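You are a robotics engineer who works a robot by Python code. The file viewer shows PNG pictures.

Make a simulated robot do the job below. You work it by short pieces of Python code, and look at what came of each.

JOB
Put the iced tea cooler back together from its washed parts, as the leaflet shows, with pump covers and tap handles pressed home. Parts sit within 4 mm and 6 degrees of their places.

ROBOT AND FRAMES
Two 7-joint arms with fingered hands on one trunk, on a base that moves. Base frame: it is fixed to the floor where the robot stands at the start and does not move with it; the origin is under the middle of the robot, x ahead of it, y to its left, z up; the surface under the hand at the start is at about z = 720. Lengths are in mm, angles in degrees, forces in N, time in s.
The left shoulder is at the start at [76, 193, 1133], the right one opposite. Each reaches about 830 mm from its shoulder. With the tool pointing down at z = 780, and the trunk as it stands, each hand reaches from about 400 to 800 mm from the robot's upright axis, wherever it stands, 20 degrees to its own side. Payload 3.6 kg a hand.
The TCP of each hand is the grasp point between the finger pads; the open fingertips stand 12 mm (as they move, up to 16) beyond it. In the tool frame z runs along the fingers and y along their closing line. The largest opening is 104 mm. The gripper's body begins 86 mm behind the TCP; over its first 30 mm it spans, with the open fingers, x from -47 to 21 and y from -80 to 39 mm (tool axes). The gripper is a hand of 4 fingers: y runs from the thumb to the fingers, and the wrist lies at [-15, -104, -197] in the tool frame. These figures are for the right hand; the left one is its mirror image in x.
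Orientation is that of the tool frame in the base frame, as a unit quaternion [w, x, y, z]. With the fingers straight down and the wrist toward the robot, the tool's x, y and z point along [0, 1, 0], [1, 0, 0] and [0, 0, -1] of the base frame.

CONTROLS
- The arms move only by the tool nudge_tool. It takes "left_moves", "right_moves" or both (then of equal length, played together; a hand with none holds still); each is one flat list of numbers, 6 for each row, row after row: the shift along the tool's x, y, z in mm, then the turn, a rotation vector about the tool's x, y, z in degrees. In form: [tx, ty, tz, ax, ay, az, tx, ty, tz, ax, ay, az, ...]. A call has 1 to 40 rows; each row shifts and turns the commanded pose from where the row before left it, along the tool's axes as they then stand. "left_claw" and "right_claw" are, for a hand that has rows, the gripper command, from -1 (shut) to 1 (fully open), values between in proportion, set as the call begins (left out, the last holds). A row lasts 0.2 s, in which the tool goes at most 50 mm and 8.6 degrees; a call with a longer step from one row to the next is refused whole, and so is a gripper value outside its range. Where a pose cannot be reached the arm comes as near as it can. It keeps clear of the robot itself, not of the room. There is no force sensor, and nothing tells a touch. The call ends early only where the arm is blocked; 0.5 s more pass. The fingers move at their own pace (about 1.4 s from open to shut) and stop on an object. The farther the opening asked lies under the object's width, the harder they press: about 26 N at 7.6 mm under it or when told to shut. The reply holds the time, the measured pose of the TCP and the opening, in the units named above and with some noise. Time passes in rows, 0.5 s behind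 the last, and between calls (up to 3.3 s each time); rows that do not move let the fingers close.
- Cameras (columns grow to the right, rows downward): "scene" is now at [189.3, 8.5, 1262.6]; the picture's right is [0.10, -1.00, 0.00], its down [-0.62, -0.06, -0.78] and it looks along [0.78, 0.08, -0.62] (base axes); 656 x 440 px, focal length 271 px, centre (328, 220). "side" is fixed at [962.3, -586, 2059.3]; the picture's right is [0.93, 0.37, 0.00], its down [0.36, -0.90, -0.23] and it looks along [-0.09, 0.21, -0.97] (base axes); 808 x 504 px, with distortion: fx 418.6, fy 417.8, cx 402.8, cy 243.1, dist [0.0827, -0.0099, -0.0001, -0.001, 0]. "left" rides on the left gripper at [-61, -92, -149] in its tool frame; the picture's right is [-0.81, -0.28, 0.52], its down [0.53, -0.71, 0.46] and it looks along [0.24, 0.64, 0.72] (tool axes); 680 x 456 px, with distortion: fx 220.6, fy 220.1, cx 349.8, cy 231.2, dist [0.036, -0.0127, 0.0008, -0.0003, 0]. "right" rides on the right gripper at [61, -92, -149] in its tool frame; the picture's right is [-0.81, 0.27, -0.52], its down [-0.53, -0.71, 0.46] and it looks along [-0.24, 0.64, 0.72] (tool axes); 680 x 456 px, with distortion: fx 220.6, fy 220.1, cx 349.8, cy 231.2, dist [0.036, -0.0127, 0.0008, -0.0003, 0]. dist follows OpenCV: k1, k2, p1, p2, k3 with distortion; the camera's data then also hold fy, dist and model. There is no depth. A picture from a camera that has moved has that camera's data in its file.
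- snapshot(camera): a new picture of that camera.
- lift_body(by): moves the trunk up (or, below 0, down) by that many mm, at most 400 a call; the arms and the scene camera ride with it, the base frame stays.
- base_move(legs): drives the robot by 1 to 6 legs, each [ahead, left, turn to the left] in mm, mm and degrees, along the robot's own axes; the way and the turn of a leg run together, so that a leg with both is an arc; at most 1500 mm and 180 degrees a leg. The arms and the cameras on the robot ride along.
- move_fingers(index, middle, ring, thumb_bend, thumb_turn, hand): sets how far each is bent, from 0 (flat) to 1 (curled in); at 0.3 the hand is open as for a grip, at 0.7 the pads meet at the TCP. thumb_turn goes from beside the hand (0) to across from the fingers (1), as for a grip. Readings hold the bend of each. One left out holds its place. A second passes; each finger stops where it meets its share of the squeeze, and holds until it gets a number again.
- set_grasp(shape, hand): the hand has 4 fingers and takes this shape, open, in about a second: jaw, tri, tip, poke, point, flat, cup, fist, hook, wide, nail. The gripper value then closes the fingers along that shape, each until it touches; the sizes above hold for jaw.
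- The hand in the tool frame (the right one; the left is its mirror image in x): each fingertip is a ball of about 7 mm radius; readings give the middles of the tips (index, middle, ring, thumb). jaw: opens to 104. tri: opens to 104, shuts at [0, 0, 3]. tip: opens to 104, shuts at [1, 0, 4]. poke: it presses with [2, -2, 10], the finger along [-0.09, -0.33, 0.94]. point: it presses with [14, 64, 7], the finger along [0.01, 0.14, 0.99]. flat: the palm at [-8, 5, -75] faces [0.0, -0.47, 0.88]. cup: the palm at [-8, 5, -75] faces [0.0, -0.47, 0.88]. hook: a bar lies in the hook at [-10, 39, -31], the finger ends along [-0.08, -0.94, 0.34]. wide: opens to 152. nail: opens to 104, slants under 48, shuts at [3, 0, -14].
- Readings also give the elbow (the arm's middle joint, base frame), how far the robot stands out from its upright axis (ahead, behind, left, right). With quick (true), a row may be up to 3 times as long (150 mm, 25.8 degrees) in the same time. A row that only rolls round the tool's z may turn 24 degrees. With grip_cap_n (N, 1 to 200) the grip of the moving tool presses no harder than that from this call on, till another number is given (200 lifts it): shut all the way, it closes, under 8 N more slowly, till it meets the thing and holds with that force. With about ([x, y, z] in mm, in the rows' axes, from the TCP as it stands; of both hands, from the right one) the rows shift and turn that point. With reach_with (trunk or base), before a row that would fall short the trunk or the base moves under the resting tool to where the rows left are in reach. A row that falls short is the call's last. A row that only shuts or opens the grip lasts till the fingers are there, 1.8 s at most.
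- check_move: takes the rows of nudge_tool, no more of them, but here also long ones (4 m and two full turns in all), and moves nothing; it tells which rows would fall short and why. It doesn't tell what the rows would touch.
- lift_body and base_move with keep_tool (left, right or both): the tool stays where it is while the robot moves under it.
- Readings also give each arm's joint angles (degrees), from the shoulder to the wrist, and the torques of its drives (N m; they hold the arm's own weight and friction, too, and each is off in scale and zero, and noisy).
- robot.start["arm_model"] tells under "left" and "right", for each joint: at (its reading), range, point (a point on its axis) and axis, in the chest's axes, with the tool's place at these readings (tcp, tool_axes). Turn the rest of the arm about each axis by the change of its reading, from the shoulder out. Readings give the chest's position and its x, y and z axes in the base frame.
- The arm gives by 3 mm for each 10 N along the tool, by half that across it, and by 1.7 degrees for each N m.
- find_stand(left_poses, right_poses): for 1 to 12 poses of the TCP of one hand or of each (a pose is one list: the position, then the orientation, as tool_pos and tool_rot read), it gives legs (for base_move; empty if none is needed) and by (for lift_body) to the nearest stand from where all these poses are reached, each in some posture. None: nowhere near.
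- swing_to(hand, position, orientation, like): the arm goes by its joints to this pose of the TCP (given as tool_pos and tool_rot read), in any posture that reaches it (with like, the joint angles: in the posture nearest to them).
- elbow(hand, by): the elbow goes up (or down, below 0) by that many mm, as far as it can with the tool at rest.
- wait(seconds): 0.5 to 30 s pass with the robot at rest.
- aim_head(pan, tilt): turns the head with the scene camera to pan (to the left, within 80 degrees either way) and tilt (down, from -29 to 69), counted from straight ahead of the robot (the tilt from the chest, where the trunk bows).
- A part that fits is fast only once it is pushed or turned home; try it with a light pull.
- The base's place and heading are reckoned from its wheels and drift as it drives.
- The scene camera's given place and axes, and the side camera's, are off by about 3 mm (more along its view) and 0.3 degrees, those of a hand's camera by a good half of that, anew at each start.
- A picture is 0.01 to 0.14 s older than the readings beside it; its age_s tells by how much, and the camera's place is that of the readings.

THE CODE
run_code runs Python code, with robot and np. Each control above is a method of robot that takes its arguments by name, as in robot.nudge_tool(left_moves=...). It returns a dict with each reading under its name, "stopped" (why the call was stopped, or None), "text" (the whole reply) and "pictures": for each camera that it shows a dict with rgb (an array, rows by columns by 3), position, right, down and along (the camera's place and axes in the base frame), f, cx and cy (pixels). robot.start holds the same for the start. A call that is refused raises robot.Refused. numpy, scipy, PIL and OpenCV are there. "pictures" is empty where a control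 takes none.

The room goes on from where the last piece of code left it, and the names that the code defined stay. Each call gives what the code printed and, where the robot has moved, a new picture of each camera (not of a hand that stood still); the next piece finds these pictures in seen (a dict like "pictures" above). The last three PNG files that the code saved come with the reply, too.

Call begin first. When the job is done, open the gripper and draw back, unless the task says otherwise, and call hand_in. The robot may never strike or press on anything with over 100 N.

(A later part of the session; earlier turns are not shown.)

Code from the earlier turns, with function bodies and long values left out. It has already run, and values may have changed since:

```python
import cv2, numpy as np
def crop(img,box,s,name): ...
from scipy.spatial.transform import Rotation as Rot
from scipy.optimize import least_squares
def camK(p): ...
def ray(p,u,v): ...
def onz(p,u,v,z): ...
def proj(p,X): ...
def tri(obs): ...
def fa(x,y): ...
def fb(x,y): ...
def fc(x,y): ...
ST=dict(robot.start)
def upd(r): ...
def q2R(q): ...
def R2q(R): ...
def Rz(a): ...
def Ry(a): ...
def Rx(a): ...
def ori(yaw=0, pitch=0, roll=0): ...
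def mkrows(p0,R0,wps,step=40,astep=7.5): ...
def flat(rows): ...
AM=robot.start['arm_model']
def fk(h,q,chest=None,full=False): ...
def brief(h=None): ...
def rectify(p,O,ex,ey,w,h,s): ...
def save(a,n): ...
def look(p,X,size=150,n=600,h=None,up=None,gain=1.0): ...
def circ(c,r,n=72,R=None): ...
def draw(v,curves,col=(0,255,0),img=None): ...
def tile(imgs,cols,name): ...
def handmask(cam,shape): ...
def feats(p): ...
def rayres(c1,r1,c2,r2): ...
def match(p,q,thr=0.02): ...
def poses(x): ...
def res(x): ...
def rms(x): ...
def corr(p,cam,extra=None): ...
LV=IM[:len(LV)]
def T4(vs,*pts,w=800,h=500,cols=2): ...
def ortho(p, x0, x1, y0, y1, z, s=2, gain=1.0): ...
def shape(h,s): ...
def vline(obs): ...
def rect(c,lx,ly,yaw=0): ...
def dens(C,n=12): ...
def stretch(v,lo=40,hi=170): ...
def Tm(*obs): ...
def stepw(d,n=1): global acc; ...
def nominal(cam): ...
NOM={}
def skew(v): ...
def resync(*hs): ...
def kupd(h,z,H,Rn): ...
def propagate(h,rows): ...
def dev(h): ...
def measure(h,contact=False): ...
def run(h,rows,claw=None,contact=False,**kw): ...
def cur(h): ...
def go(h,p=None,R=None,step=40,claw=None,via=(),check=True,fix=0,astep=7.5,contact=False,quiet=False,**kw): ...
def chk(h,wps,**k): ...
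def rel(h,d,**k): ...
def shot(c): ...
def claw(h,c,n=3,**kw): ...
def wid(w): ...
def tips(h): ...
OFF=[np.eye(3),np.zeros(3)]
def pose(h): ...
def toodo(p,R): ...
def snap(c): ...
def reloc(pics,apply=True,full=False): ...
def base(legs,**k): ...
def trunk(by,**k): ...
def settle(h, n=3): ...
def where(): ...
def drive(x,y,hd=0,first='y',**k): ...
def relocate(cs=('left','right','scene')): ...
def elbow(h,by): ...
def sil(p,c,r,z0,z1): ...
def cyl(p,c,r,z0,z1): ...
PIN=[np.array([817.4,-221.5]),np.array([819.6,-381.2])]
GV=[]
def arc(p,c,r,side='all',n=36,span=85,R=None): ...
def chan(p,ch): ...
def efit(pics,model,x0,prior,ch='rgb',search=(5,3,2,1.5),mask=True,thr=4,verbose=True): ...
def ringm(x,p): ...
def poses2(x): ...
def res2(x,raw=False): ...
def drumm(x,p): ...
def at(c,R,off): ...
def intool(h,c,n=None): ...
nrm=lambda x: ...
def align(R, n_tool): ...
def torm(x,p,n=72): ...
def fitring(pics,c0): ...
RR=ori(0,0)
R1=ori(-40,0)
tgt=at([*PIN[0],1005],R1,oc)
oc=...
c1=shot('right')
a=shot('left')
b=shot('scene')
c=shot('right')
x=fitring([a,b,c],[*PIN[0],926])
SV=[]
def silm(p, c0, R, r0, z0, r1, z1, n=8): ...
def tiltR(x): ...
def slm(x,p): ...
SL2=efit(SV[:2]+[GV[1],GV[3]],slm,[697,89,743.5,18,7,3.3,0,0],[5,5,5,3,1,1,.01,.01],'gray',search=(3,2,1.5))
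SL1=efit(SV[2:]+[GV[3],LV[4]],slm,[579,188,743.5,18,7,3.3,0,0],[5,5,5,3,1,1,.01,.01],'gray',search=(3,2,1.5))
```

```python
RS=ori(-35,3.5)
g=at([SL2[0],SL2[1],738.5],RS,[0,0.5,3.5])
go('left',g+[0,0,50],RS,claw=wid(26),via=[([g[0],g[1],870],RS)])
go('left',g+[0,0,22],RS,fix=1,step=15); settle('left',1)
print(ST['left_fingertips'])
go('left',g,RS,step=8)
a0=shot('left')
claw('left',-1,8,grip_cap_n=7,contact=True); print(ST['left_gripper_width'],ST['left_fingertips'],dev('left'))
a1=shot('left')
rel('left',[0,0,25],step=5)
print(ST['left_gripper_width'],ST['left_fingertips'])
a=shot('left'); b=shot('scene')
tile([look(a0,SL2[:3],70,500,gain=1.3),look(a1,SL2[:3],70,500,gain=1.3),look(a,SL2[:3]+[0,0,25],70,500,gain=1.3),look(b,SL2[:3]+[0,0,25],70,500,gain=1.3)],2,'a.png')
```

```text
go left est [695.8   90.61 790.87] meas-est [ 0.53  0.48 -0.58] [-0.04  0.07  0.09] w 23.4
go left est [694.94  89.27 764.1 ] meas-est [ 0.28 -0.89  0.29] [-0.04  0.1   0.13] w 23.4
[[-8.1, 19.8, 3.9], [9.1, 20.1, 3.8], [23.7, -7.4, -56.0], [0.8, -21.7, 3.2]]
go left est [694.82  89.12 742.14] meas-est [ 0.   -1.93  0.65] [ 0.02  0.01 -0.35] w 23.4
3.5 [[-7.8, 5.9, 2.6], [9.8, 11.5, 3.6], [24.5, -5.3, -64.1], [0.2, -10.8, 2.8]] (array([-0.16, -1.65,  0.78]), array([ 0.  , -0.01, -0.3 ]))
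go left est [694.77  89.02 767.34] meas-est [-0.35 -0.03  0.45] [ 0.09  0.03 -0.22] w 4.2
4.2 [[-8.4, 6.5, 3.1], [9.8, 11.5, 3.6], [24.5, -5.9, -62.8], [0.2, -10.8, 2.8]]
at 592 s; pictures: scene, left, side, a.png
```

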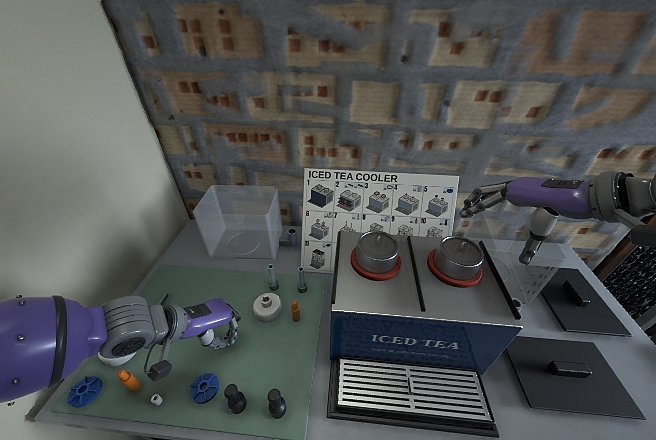

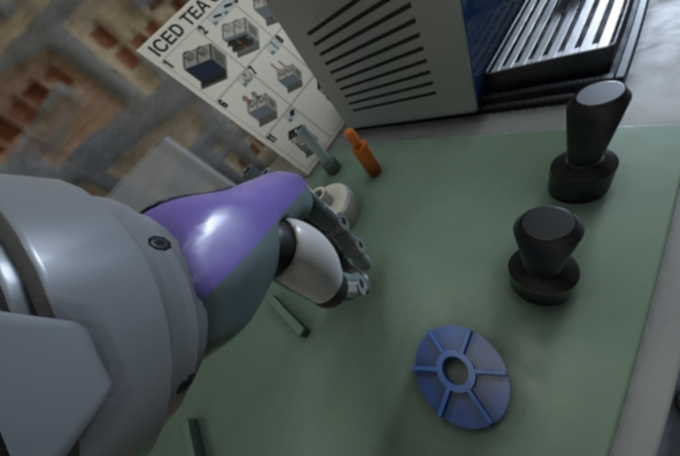

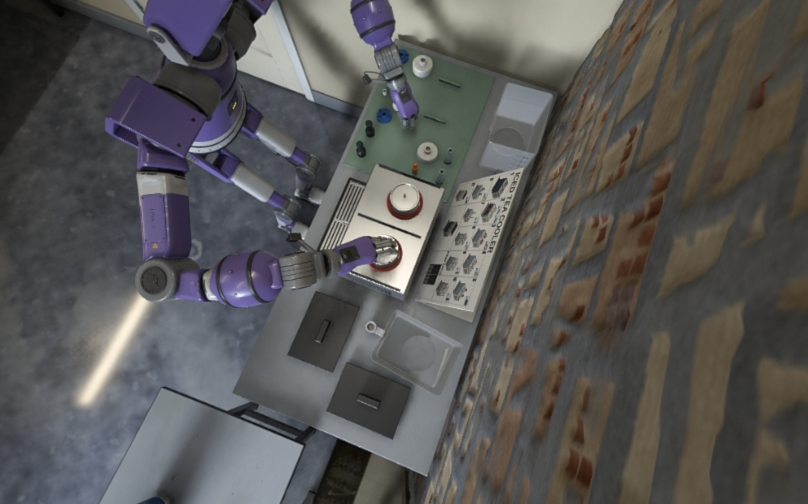

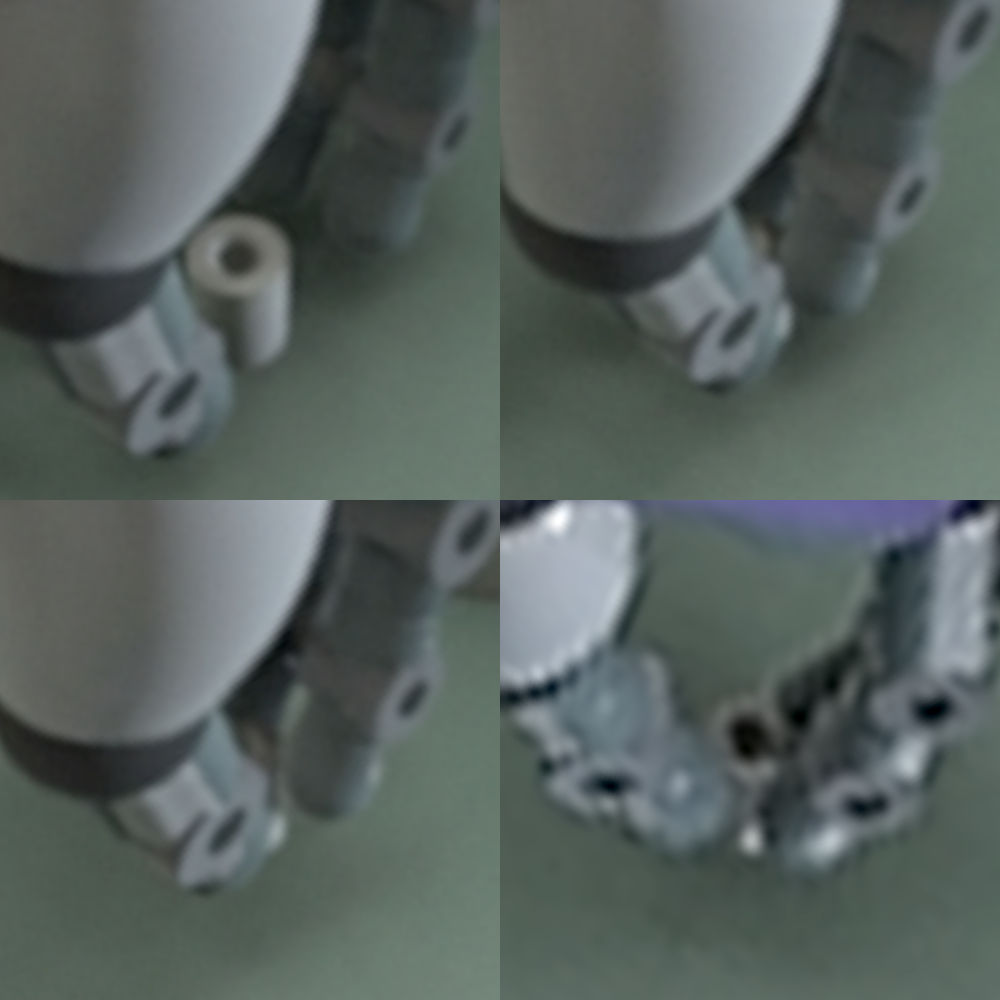

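```python
def viewpose(X,az,pitch=58,dist=150,h='right'):
    s=1 if h=='right' else -1
    d=np.array([0.47*s,0.20,0.86]); d/=np.linalg.norm(d)
    o=NOM[h][0]+d*dist
    v=ori(0,pitch)@d; R=ori(az-np.degrees(np.arctan2(v[1],v[0])),pitch)
    return np.array(X,float)-R@o,R
go('right',[760,-560,1050],ori(20,30))
oc=np.array([2.5,1.0,16.3])   # sleeve bottom in tool frame
R1=ori(-45,3.5)
tgt=at([*PIN[1],1002],R1,oc)
go('left',tgt,R1,via=[([695,89,900],RS),([740,0,1045],RS),([tgt[0],tgt[1],1045],R1)],step=25,astep=5)
settle('left',1)
print(ST['left_fingertips'])
X=np.array([*PIN[1],1000])
for az in (5,65): print(viewpose(X,az)[0],chk('right',[viewpose(X,az)])[:200])
```

```text
go right est [ 759.85 -559.94 1050.15] meas-est [-0.14  0.04  0.14] [ 0.19 -0.23  0.08] w 98.1
go left est [ 815.38 -382.94 1020.18] meas-est [-0.24 -0.43  0.51] [-0.16 -0.14 -0.04] w 2.0
[[-9.4, 5.8, 4.0], [8.6, 11.6, 5.1], [24.6, -4.5, -63.9], [-0.2, -10.4, 3.3]]
[ 810.7  -522.   1041.53] every row is in reach
right fingertips at the last pose, as now bent (base frame): [[843.0, -526.0, 1086.0], [838.0, -542.0, 1089.0], [828.0, -556.0, 1092.0], [783.0, -506.0, 989.0]]
[ 937.09 -459.31 1041.53] every row is in reach
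right fingertips at the last pose, as now bent (base frame): [[960.0, -430.0, 1086.0], [971.0, -443.0, 1089.0], [979.0, -459.0, 1092.0], [912.0, -473.0, 989.0]]
at 604 s; pictures: scene, right, left, side
```

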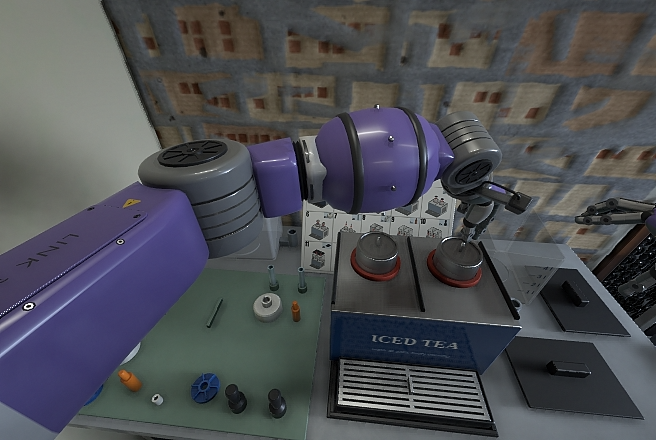

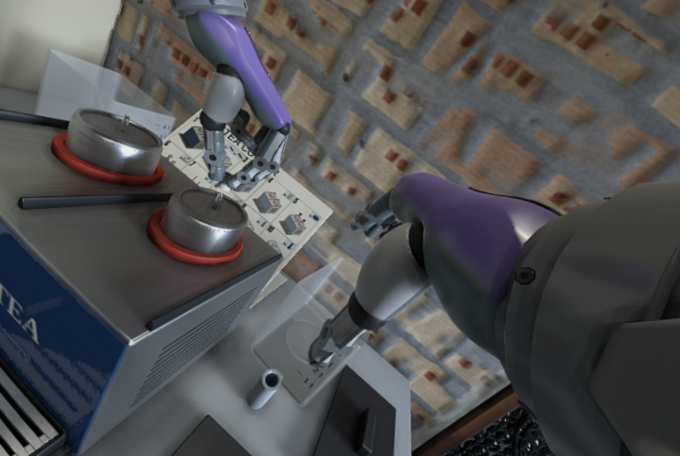

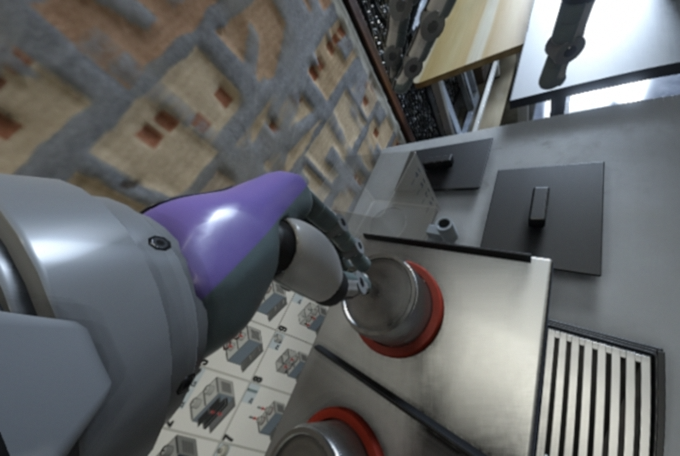

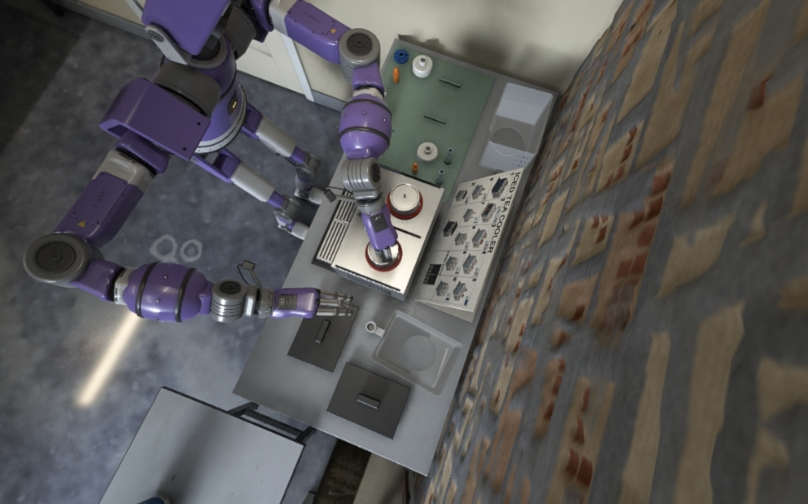

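```python
def views(X,azs,h='right',pitch=58,dist=150,sett=1):
    out=[]
    for az in azs:
        p,R=viewpose(X,az,pitch,dist,h)
        go(h,p,R,quiet=True,astep=6)
        if sett: settle(h,sett)
        out.append(shot(h))
    print(ST[h+'_joint angles'],ST[h+'_elbow'])
    return out
W=views(X,(5,35,65))
vs=[look(p,X,60,530,gain=1.2) for p in W]
tile(vs,3,'a.png')
```

```text
[-51.2, 134.1, 23.4, 68.5, 86.9, 58.7, 29.7] [544.9, -577.6, 1243.2]
at 616 s; pictures: scene, right, side, a.png
```

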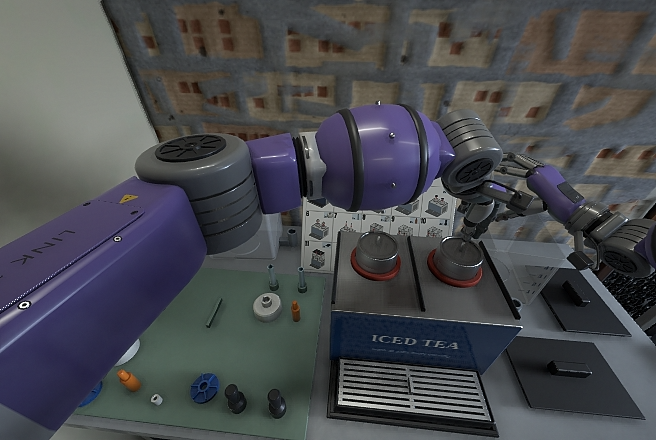

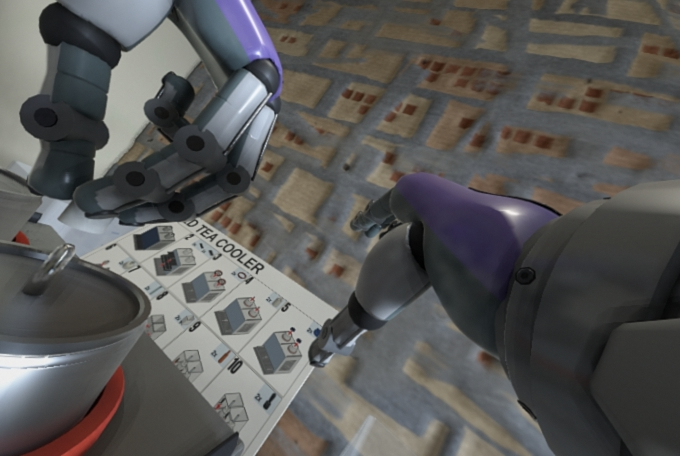

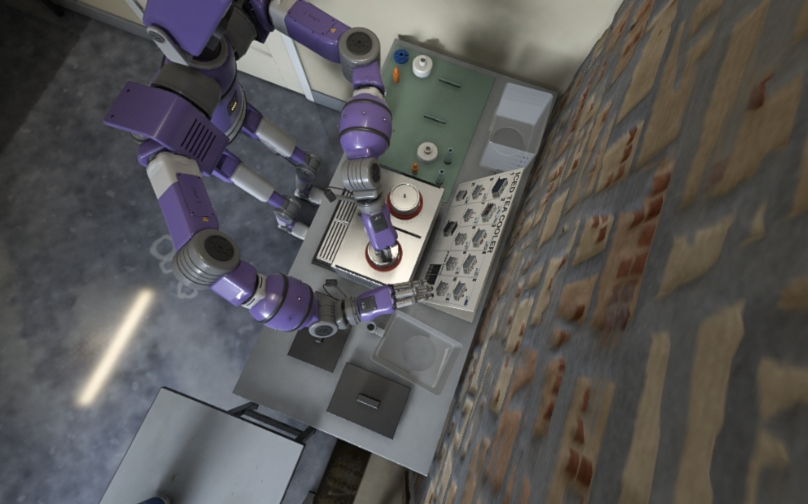

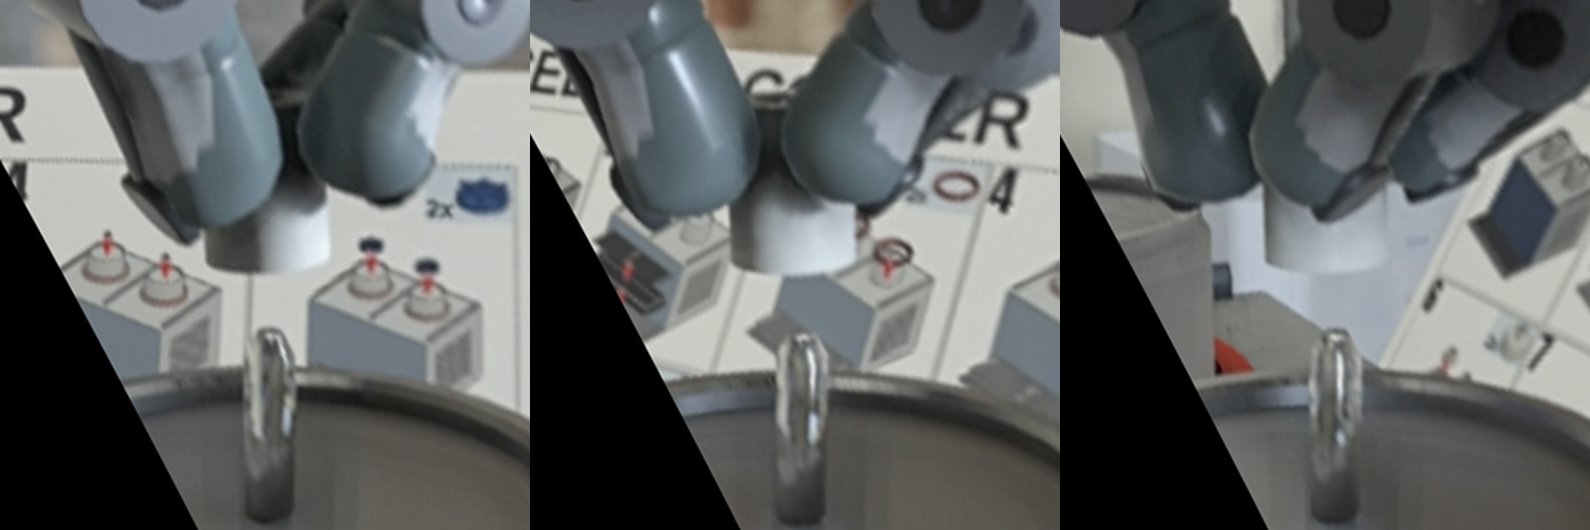

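```python
def lat(azs,offs):
    A=np.array([[np.sin(np.radians(a)),-np.cos(np.radians(a))] for a in azs]); return np.linalg.lstsq(A,np.array(offs,float),rcond=None)[0]
d=lat((5,35,65),(-0.3,-1.0,-0.96)); print(d)
rel('left',[-d[0],-d[1],-5],step=2.5,contact=True,check=False)
out=[look(shot('right'),X-[0,0,8],60,400,gain=1.2)]
for dz in (6,6,6):
    rel('left',[0,0,-dz],step=1.5,contact=True,check=False); print(ST['left_fingertips'])
    out.append(look(shot('right'),X-[0,0,8],60,400,gain=1.2))
    if abs(dev('left')[0][2])>2.5: break
tile(out,4,'a.png')
```

```text
[-1.02  0.31]
go left est [ 816.09 -382.62 1015.09] meas-est [-0.06 -0.45  0.  ] [-0.03 -0.01 -0.02] w 3.7
go left est [ 816.09 -382.62 1009.09] meas-est [ 0.04 -0.65  0.5 ] [ 0.01 -0.12 -0.13] w 3.7
[[-7.8, 5.8, 2.8], [9.2, 12.0, 4.0], [24.7, -5.7, -61.3], [-1.0, -10.8, 2.9]]
go left est [ 816.09 -382.62 1003.09] meas-est [0.05 1.35 0.2 ] [ 0.01 -0.12 -0.13] w 3.7
[[-7.8, 5.8, 2.8], [9.2, 12.0, 4.0], [24.7, -5.7, -61.3], [-1.0, -10.8, 2.9]]
go left est [ 816.09 -382.62  997.09] meas-est [-1.15  0.35 -0.3 ] [ 0.07  0.03 -0.02] w 3.7
[[-7.8, 5.8, 2.8], [9.2, 12.0, 4.0], [24.7, -5.7, -61.3], [-1.0, -10.8, 2.9]]
at 623 s; pictures: scene, left, side, a.png
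```

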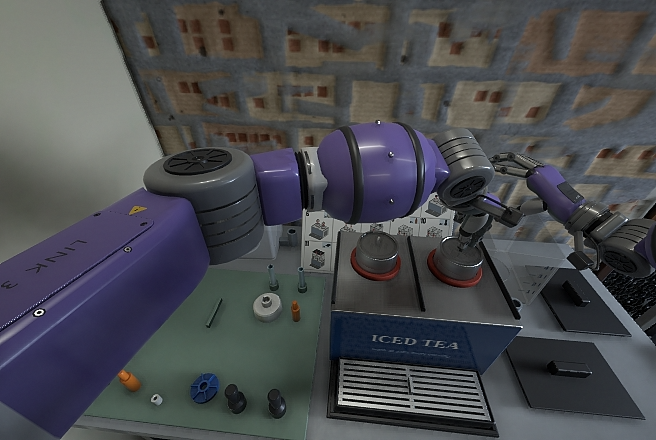

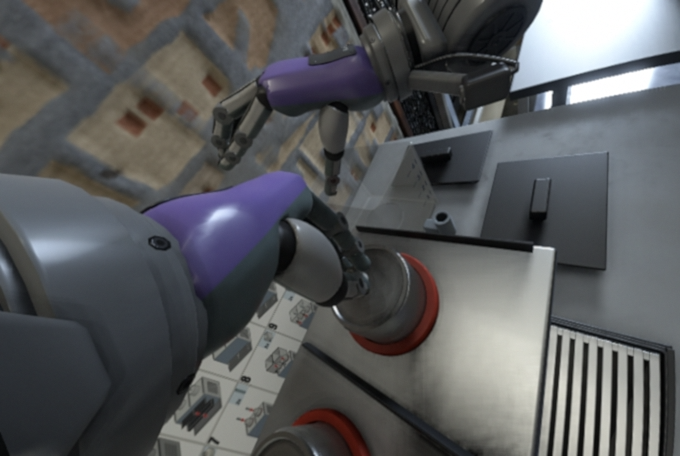

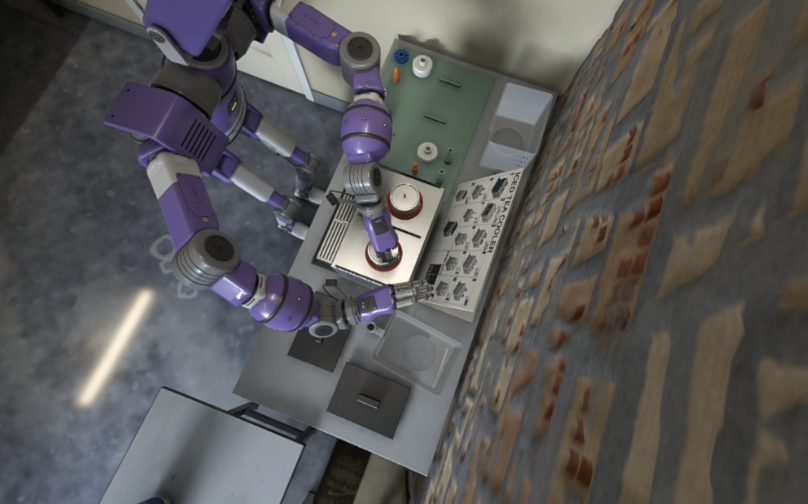

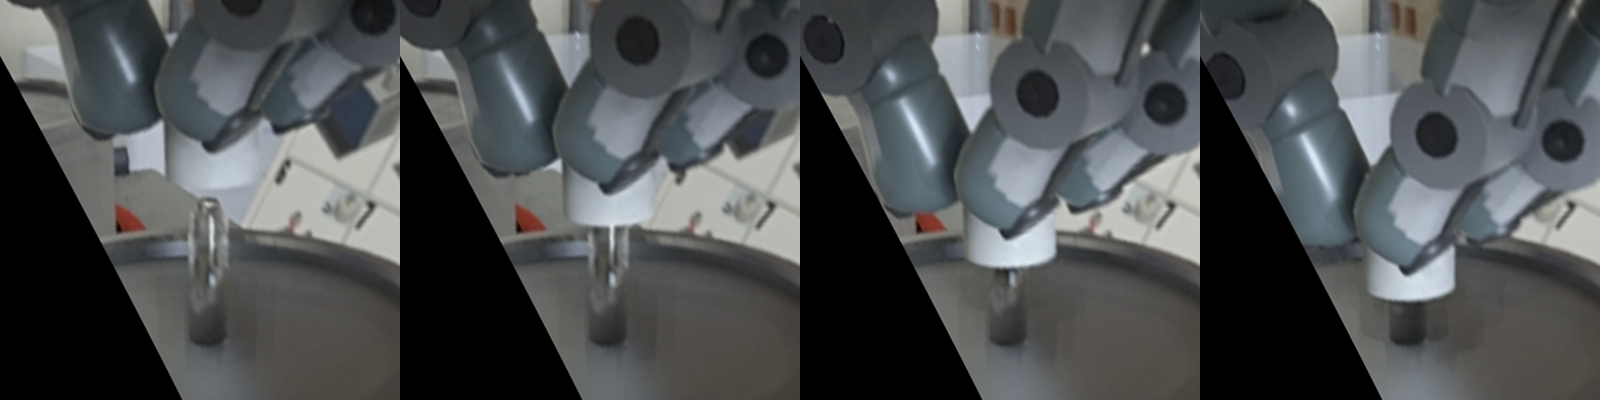

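```python
rel('left',[0,0,-8.5],step=1.5,contact=True,check=False)
out=[look(shot('right'),X-[0,0,12],60,500,gain=1.2)]
claw('left',wid(28),4,contact=True)
rel('left',[0,0,55],step=10)
out.append(look(shot('right'),X-[0,0,12],60,500,gain=1.2))
out.append(look(shot('left'),X-[0,0,12],60,500,gain=1.2))
tile(out,3,'a.png')
```

```text
go left est [ 816.09 -382.62  988.59] meas-est [-0.55  0.55  0.4 ] [-0.09 -0.16 -0.13] w 4.0
go left est [ 816.19 -382.32 1042.99] meas-est [ 0.15  0.45 -0.9 ] [-0.08 -0.13 -0.1 ] w 27.8
at 631 s; pictures: scene, left, side, a.png
```

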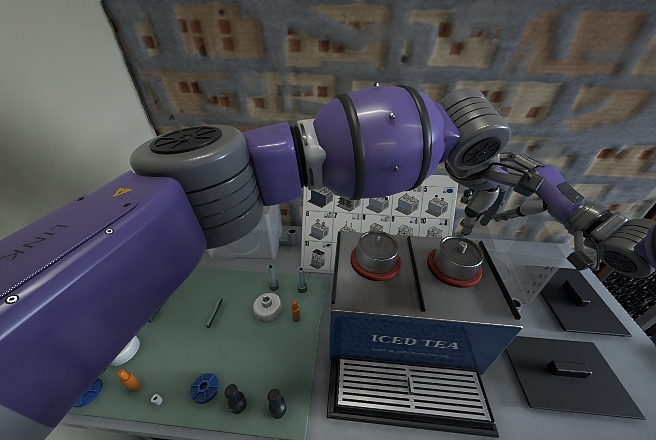

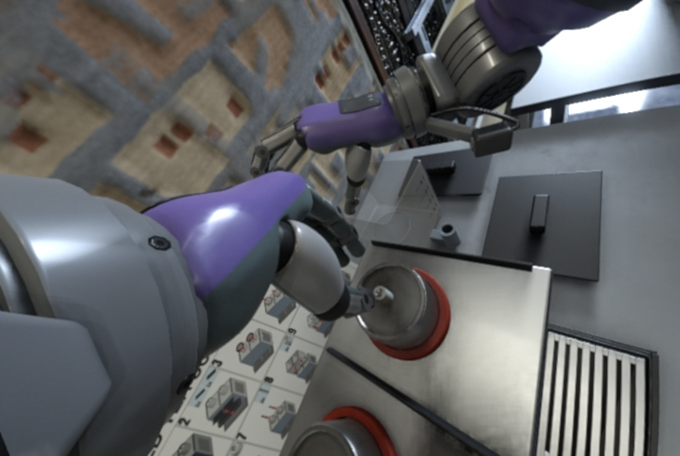

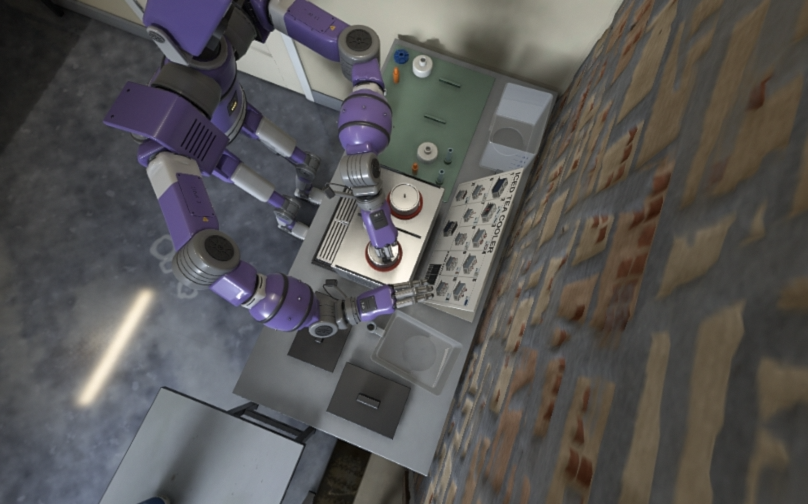

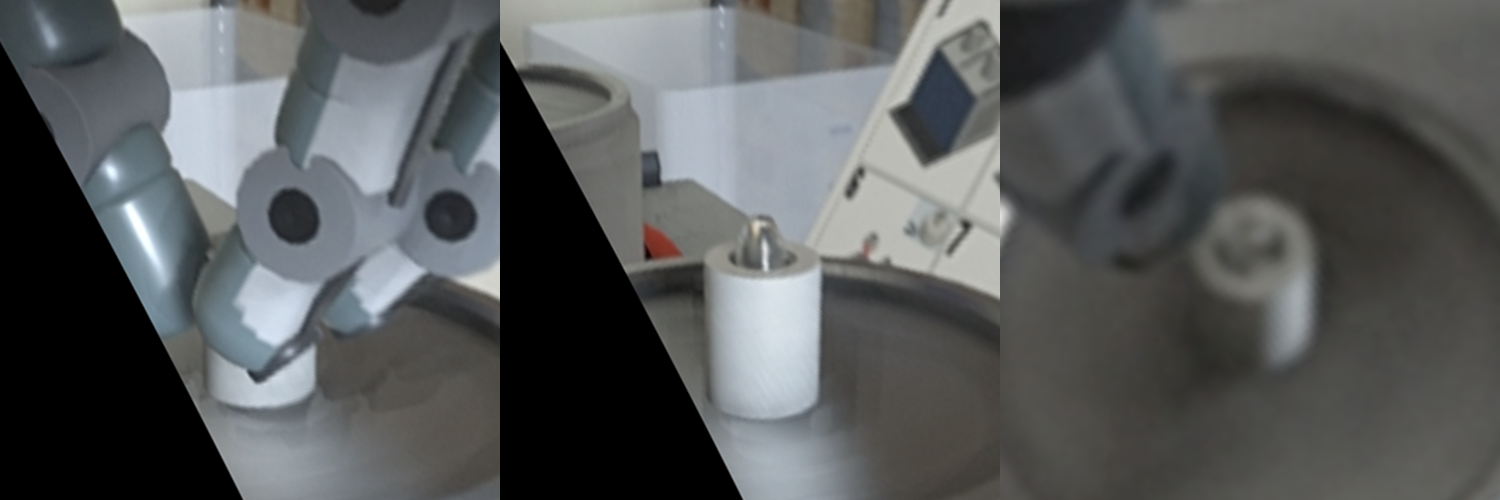

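```python
go('right',[800,-560,1080],ori(10,45)); elbow('right',-150)
shape('right','fist'); print(ST['right_fingertips'])
RS=ori(-12,3.5)
g=at([SL1[0],SL1[1],738.5],RS,[0.3,0.5,3.5])
go('left',g+[0,0,110],RS,claw=wid(26),via=[([760,-50,1045],ori(-30,3.5)),([680,170,950],RS)])
go('left',g+[0,0,22],RS,fix=1,step=15); settle('left',1)
print(ST['left_fingertips'],ST['left_elbow'])
go('left',g,RS,step=8)
a0=shot('left')
claw('left',-1,8,grip_cap_n=7,contact=True); print(ST['left_gripper_width'],ST['left_fingertips'],dev('left'))
a1=shot('left')
rel('left',[0,0,25],step=5)
print(ST['left_gripper_width'],ST['left_fingertips'])
a=shot('left'); b=shot('scene')
tile([look(a0,SL1[:3],70,400,gain=1.3),look(a1,SL1[:3],70,400,gain=1.3),look(a,SL1[:3]+[0,0,25],70,400,gain=1.3),look(b,SL1[:3]+[0,0,25],70,400,gain=1.3)],4,'a.png')
```

```text
go right est [ 800.31 -560.27 1079.98] meas-est [ 0.2  -0.16  0.01] [ 0.07 -0.12  0.27] w 98.1
elbow None [314.8, -675.0, 1201.3] (array([ 0.4 , -0.76,  6.11]), array([-0.11, -0.57,  0.18]))
[[6.0, -6.2, -55.4], [-8.6, -8.2, -51.8], [-24.7, -11.4, -57.0], [21.2, 20.8, -19.5]]
go left est [575.56 189.86 853.55] meas-est [-0.34 -0.01  0.35] [ 0.   -0.05 -0.02] w 25.9
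go left est [577.2  189.5  764.01] meas-est [ 0.22 -0.66  0.08] [ 0.04  0.05 -0.02] w 25.9
[[-7.6, 20.2, 3.6], [9.6, 19.6, 3.1], [25.2, -7.5, -55.8], [0.2, -20.4, 3.6]] [322.1, 335.3, 1183.7]
go left est [576.93 189.78 741.79] meas-est [-0.51 -0.34 -0.6 ] [ 0.04  0.06 -0.02] w 25.9
5.5 [[-7.4, 9.4, 4.3], [9.1, 10.6, 4.3], [24.6, -3.9, -65.5], [-0.6, -9.7, 3.1]] (array([-0.49, -0.35, -0.24]), array([ 0.03,  0.04, -0.02]))
go left est [577.3  189.47 766.72] meas-est [ 1.61 -1.04 -0.03] [ 0.03  0.04 -0.02] w 4.9
4.9 [[-7.4, 9.4, 4.3], [9.1, 10.6, 4.3], [24.6, -3.9, -65.5], [0.0, -9.1, 3.2]]
at 652 s; pictures: scene, right, left, side, a.png
```

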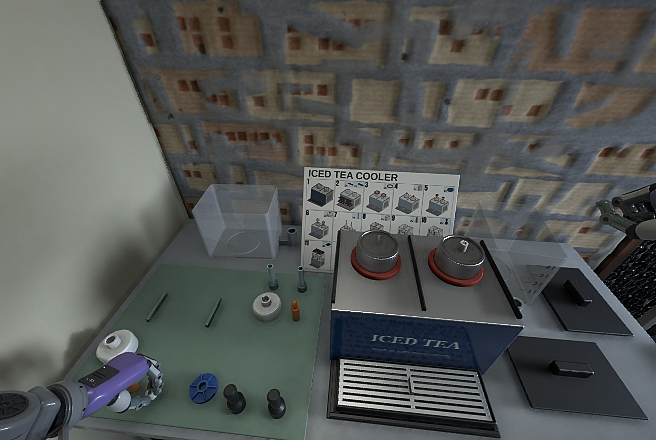

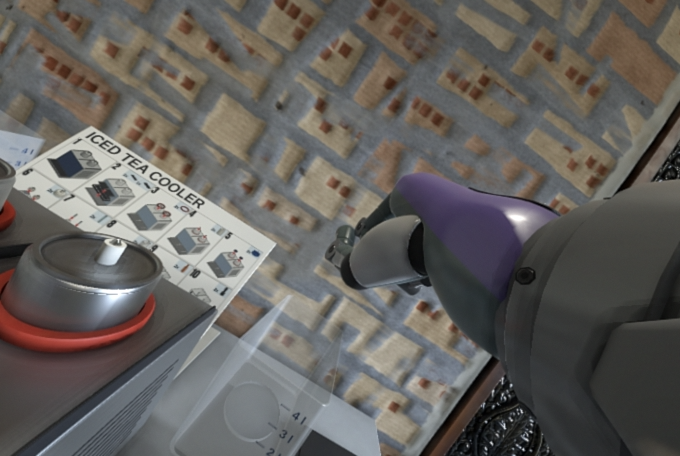

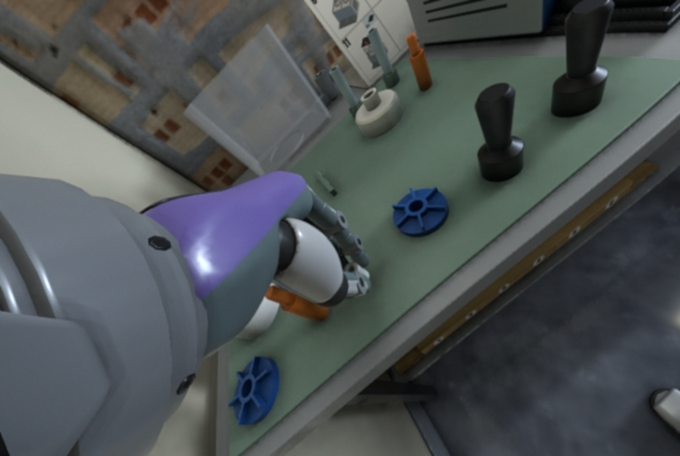

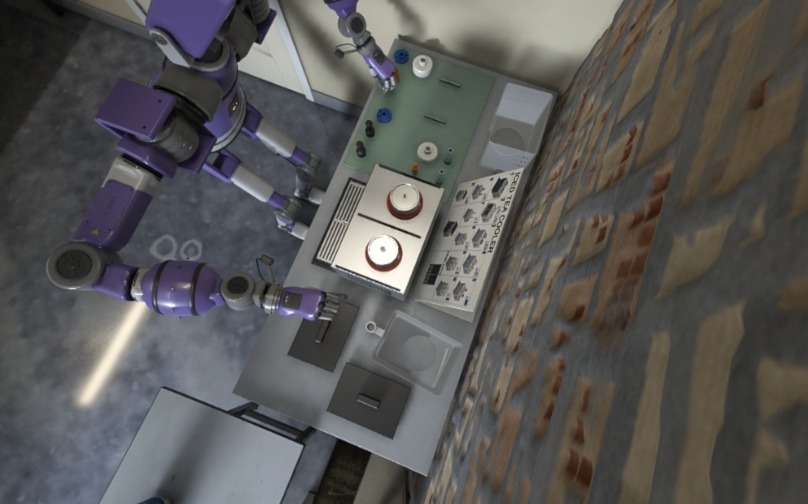

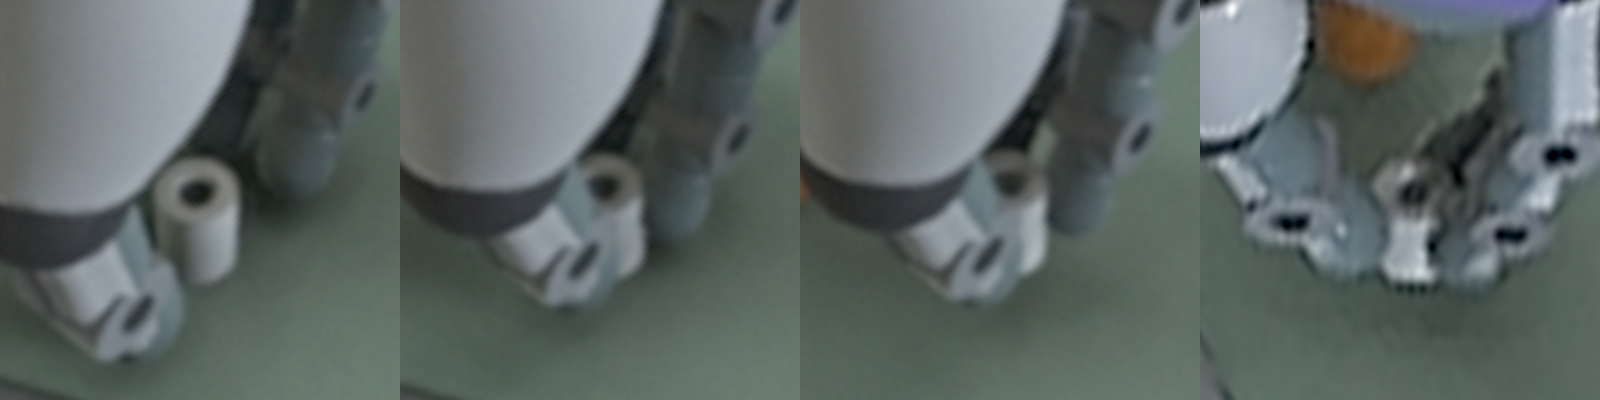

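```python
resync('right')
FIST=np.array([[0,20,-30,22],[-25,15,-35,22],[15,15,-25,15],[0,-30,-55,22],[0,-40,-85,22],[-20,-10,-80,30],[-12,-45,-120,38],[-15,-70,-155,45],[-15,-104,-197,52],[61,-92,-149,24],[30,-100,-175,20]],float)
STACK=[993,993]
def clear(h,wps,S=None):
    S=(FIST if S is None else S).copy()
    if h=='left': S[:,0]*=-1
    p0,R0=cur(h); m=1e9
    for p1,R1 in wps:
        rv=Rot.from_matrix(R0.T@R1).as_rotvec()
        for s in np.linspace(0,1,12):
            Q=p0+(np.array(p1)-p0)*s+S[:,:3]@(R0@Rot.from_rotvec(rv*s).as_matrix()).T
            for k in(0,1):
                for r,top in ((42,min(STACK[k],1005) if STACK[k]>1000 else 985),(13,STACK[k])):
                    dr=np.maximum(np.linalg.norm(Q[:,:2]-PIN[k],axis=1)-r,0); dz=np.maximum(Q[:,2]-top,0)
                    m=min(m,(np.hypot(dr,dz)-S[:,3]).min())
            dd=np.maximum(np.maximum([694,-463,0]-Q,Q-[912,-141,930]),0); m=min(m,(np.linalg.norm(dd,axis=1)-S[:,3]).min())
        p0,R0=np.array(p1),R1
    return m
def views(X,azs,h='right',pitch=50,dist=150,sett=1,minc=10):
    out=[]
    for az in azs:
        p,R=viewpose(X,az,pitch,dist,h); c=clear(h,[(p,R)]); print('clear',round(c),end='; ')
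        if c<minc: raise RuntimeError('too close')
        go(h,p,R,quiet=True,astep=6)
        if sett: settle(h,sett)
        out.append(shot(h))
    print(ST[h+'_joint angles'],ST[h+'_elbow'])
    return out
oc=np.array([0.3,1.5,17])
R1=ori(-45,3.5)
tgt=at([*PIN[0],1001],R1,oc)
go('left',tgt,R1,via=[([578,190,900],RS),([740,0,1045],ori(-25,3.5)),([tgt[0],tgt[1],1045],R1)],step=25,astep=5)
settle('left',1)
print(ST['left_fingertips'])
X=np.array([*PIN[0],1000])
W=views(X,(5,35,65))
vs=[look(p,X,60,530,gain=1.2) for p in W]
tile(vs,3,'a.png')
```

```text
go left est [ 815.6  -218.85 1016.93] meas-est [ 0.02  0.29 -0.24] [0.06 0.01 0.12] w 5.4
[[-8.0, 8.6, 4.3], [9.4, 11.0, 3.3], [24.6, -3.9, -65.5], [0.1, -10.4, 2.6]]
clear 50; right hand would fall short: row 2 (row 2: joint 5 at its end (1 is at the shoulder); short by 22.0 mm and 4.0 degrees; another posture of the arm reaches the last pose; with reach_with the robot looks for a place from which the rows are in reach)
right fingertips at the last pose, as now bent (base frame): [[770.0, -335.0, 1067.0], [763.0, -349.0, 1065.0], [751.0, -360.0, 1067.0], [816.0, -342.0, 1060.0]]
Traceback (most recent call last):
  File "code73", line 37, in <module>
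    W=views(X,(5,35,65))
  File "code73", line 25, in views
    go(h,p,R,quiet=True,astep=6)
    ~~^^^^^^^^^^^^^^^^^^^^^^^^^^
  File "code27", line 48, in go
    print(t); raise RuntimeError('short')
              ^^^^^^^^^^^^^^^^^^^^^^^^^^^
RuntimeError: short
at 660 s; pictures: scene, left, side
```

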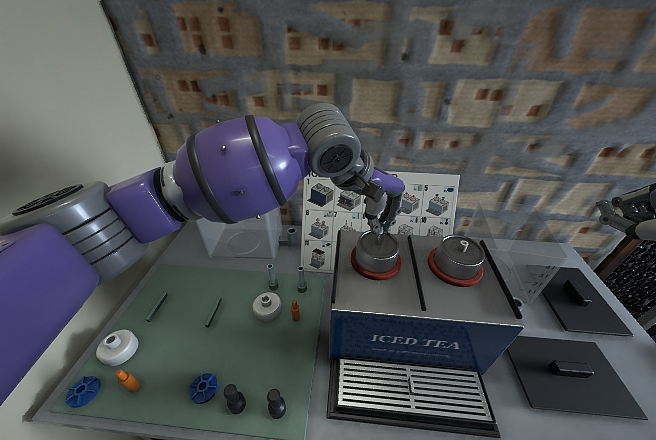

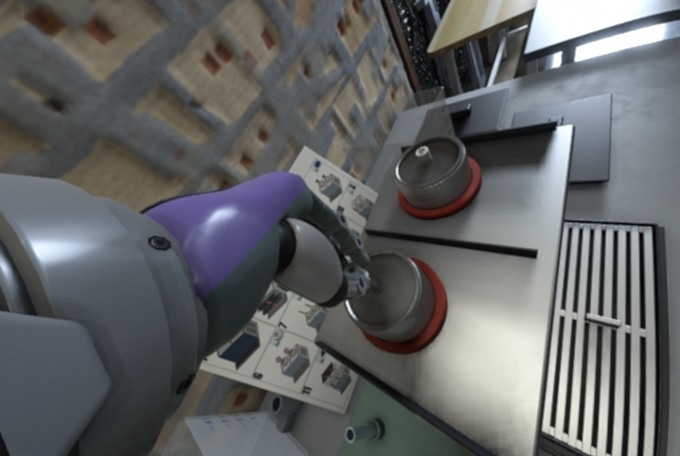

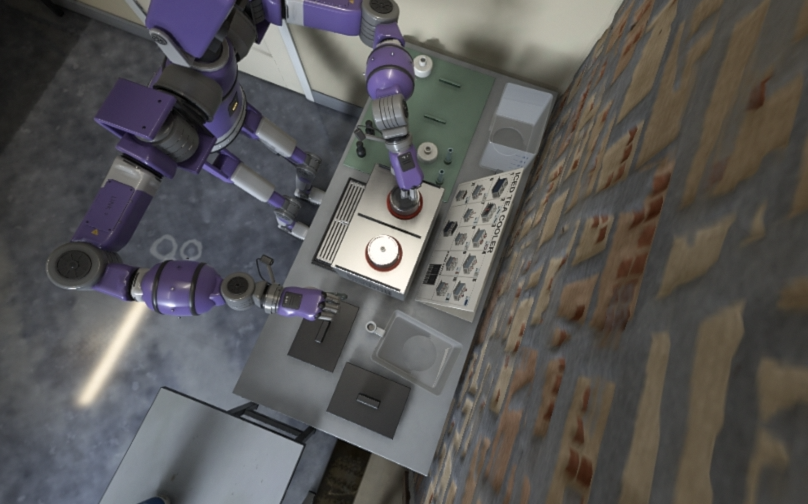

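```python
def chestW(): return OFF[0]@np.array(ST['chest position'])+OFF[1],OFF[0]@np.array(ST['chest axes']).T
def ik(h,p,R,q0,ez=None,chest=None,w=0.02):
    ch=chest or chestW(); lo,hi=np.array(AM[h]['range']).T
    def f(q):
        P_,T_,pts,_=fk(h,q,ch,True)
        return np.r_[P_-p,np.degrees(Rot.from_matrix(T_@R.T).as_rotvec())*4,w*(q-q0),[] if ez is None else [0.3*(pts[3][2]-ez)]]
    s=least_squares(f,np.clip(q0,lo+2,hi-2),bounds=(lo+1,hi-1)); P_,T_,pts,_=fk(h,s.x,ch,True)
    return s.x,round(float(np.linalg.norm(s.fun[:6])),1),pts[3]
print(ST['right_joint angles'])
for Xv in (np.array([*PIN[0],1000]),np.array([*PIN[1],1000])):
  for az in (5,35,65):
    p,R=viewpose(Xv,az,50)
    for ez in (1000,1100):
        print(az,*ik('right',p,R,np.array([50,50,-20,110,40,-50,30.]),ez))
```

```text
[119.7, 96.3, -106.4, 114.2, 160.8, 8.5, -74.8]
5 [ 58.96  37.16 -53.32 126.28 -35.67 -94.87  70.38] 0.0 [ 482.74 -531.42  999.93]
5 [  87.65   45.27  -86.28  126.28  -20.88 -106.63   92.32] 0.0 [ 535.23 -562.56 1099.81]
35 [ 51.22  41.56 -32.86 115.77 -12.37 -45.54  58.13] 0.0 [ 451.35 -556.87  999.92]
35 [ 78.71  56.18 -70.44 115.77 -19.49 -52.53  89.67] 0.0 [ 485.28 -605.5  1099.77]
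65 [ 59.8   31.42 -23.12  89.11  72.12 -27.05 -28.68] 0.0 [ 498.81 -514.41 1000.02]
65 [ 82.66  49.39 -65.98  89.07  21.55  -2.21  48.38] 0.2 [ 516.05 -580.98 1098.94]
5 [ 31.55  48.45 -13.62 125.8  -24.25 -65.79  66.73] 0.0 [ 374.07 -590.97  999.96]
5 [ 53.56  68.59 -46.64 125.8  -21.55 -75.48  90.65] 0.0 [ 402.73 -644.65 1099.86]
35 [ 36.5   46.02  -2.97 105.3   25.48 -24.99  22.47] 0.0 [ 393.63 -585.43 1000.01]
35 [ 50.45  68.3  -34.93 105.31 -16.92 -22.8   87.18] 0.1 [ 399.11 -645.65 1099.73]
65 [ 59.96  27.77   7.5   72.    88.29 -54.57 -60.56] 0.0 [ 502.24 -510.26 1000.01]
65 [ 74.71  56.52 -49.74  72.01 154.83 -25.75 -87.2 ] 0.1 [ 478.75 -609.58 1099.21]
at 660 s; pictures: none, as the robot has not moved
```

```python
def swing(h,p,R,like):
    pp=toodo(p,R)
    r=upd(robot.swing_to(hand=h,position=pp[:3],orientation=pp[3:],like=[float(v) for v in like])); resync(h); print('swing',r['stopped'],ST[h+'_joint angles'],ST[h+'_elbow'])
PARK=(np.array([720,-620,1080.]),ori(-10,40))
go('right',*PARK)
qp,e_,el=ik('right',*PARK,np.array([50,50,-20,110,10,-50,30.]),1000); print(qp,e_,el)
swing('right',*PARK,qp)
W=views(X,(5,35,65))
vs=[look(p,X,60,530,gain=1.2) for p in W]
tile(vs,3,'a.png')
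```

```text
go right est [ 718.58 -619.49 1078.61] meas-est [-0.74  0.21 -0.82] [-0.08  0.1  -0.11] w 96.4
[  6.54  43.94  43.06 129.54  42.65 -52.33  14.82] 0.0 [ 275.25 -593.21  999.98]
swing None [-21.6, 59.9, 52.6, 129.7, 32.3, -36.9, 42.9] [236.7, -645.5, 1099.8]
clear 50; clear 34; clear 34; [82.3, 49.3, -65.6, 89.1, 18.3, -2.2, 51.5] [517.1, -579.6, 1096.8]
at 673 s; pictures: scene, right, side, a.png
```

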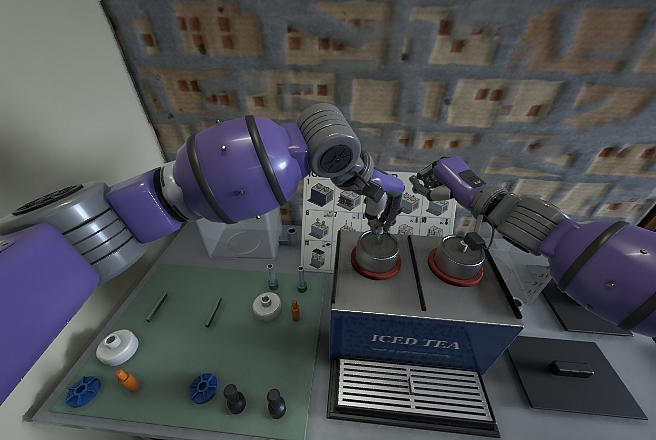

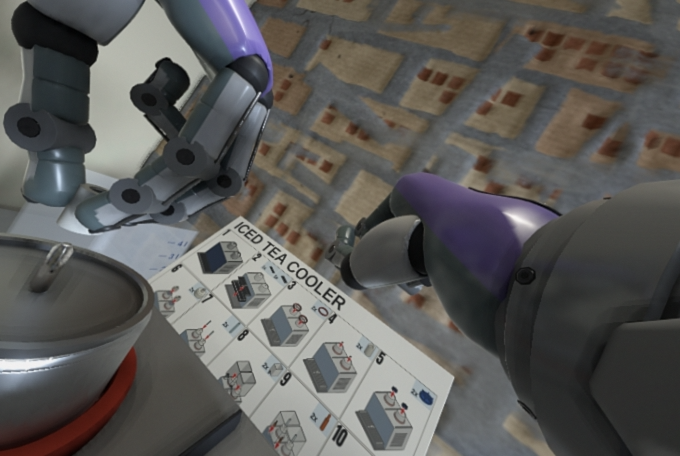

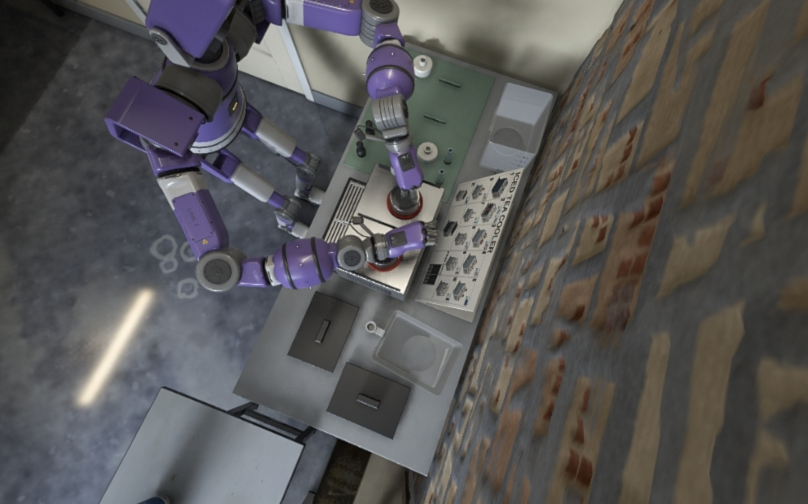

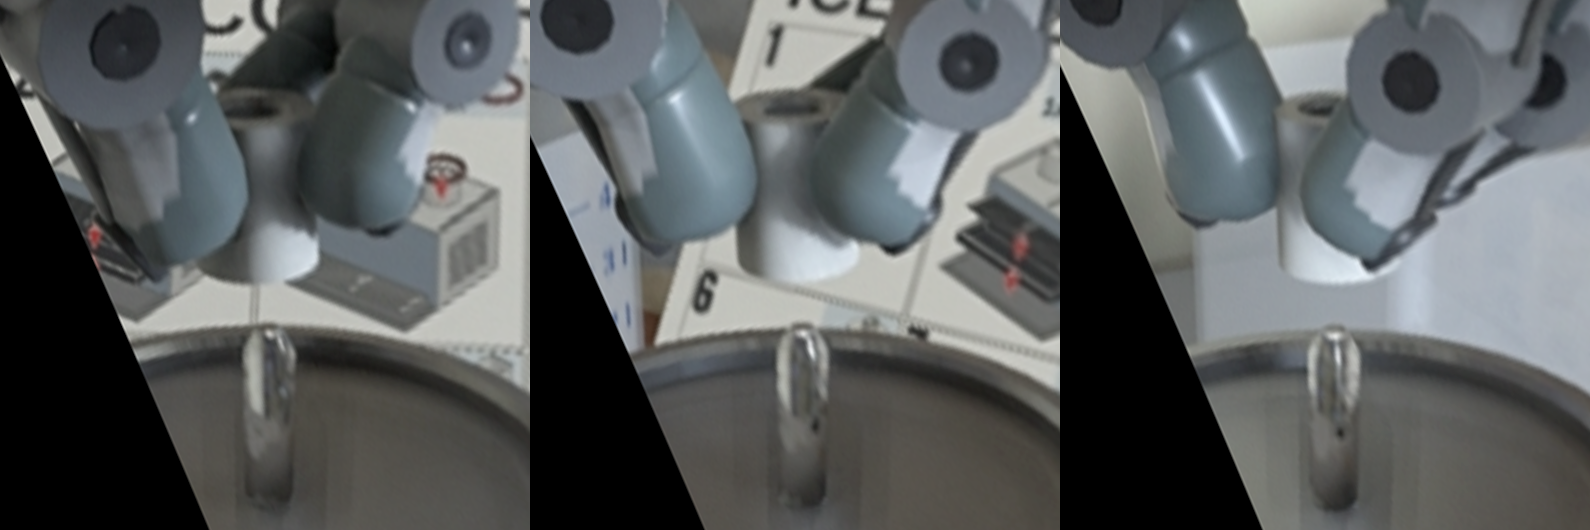

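```python
d=lat((5,35,65),(-1.3,-0.6,0.7)); print(d)
rel('left',[-d[0],-d[1],-4],step=2.5,contact=True,check=False)
out=[look(shot('right'),X-[0,0,8],60,400,gain=1.2)]
for dz in (7,8,8):
    rel('left',[0,0,-dz],step=1.5,contact=True,check=False); print(ST['left_fingertips'])
    out.append(look(shot('right'),X-[0,0,8],60,400,gain=1.2))
    if abs(dev('left')[0][2])>2.5: break
tile(out,4,'a.png')
```

```text
[1.38 1.51]
go left est [ 814.59 -220.5  1012.54] meas-est [ 1.42 -0.37 -0.45] [ 0.01 -0.02 -0.03] w 5.5
go left est [ 814.59 -220.5  1005.54] meas-est [ 2.02 -0.47 -0.75] [ 0.01 -0.02 -0.03] w 5.5
[[-8.0, 8.6, 4.3], [8.5, 10.6, 3.5], [24.6, -3.9, -65.5], [-0.6, -8.9, 3.0]]
go left est [ 814.59 -220.5   997.54] meas-est [1.02 0.43 1.25] [ 0.01 -0.02 -0.03] w 5.5
[[-8.0, 8.6, 4.3], [8.5, 10.6, 3.5], [24.6, -3.9, -65.5], [0.3, -10.4, 3.0]]
go left est [ 814.59 -220.5   989.54] meas-est [1.92 0.63 1.75] [ 0.01 -0.02 -0.03] w 5.5
[[-8.0, 8.6, 4.3], [8.5, 10.6, 3.5], [24.6, -3.9, -65.5], [0.7, -9.1, 3.4]]
at 678 s; pictures: scene, left, side, a.png
```

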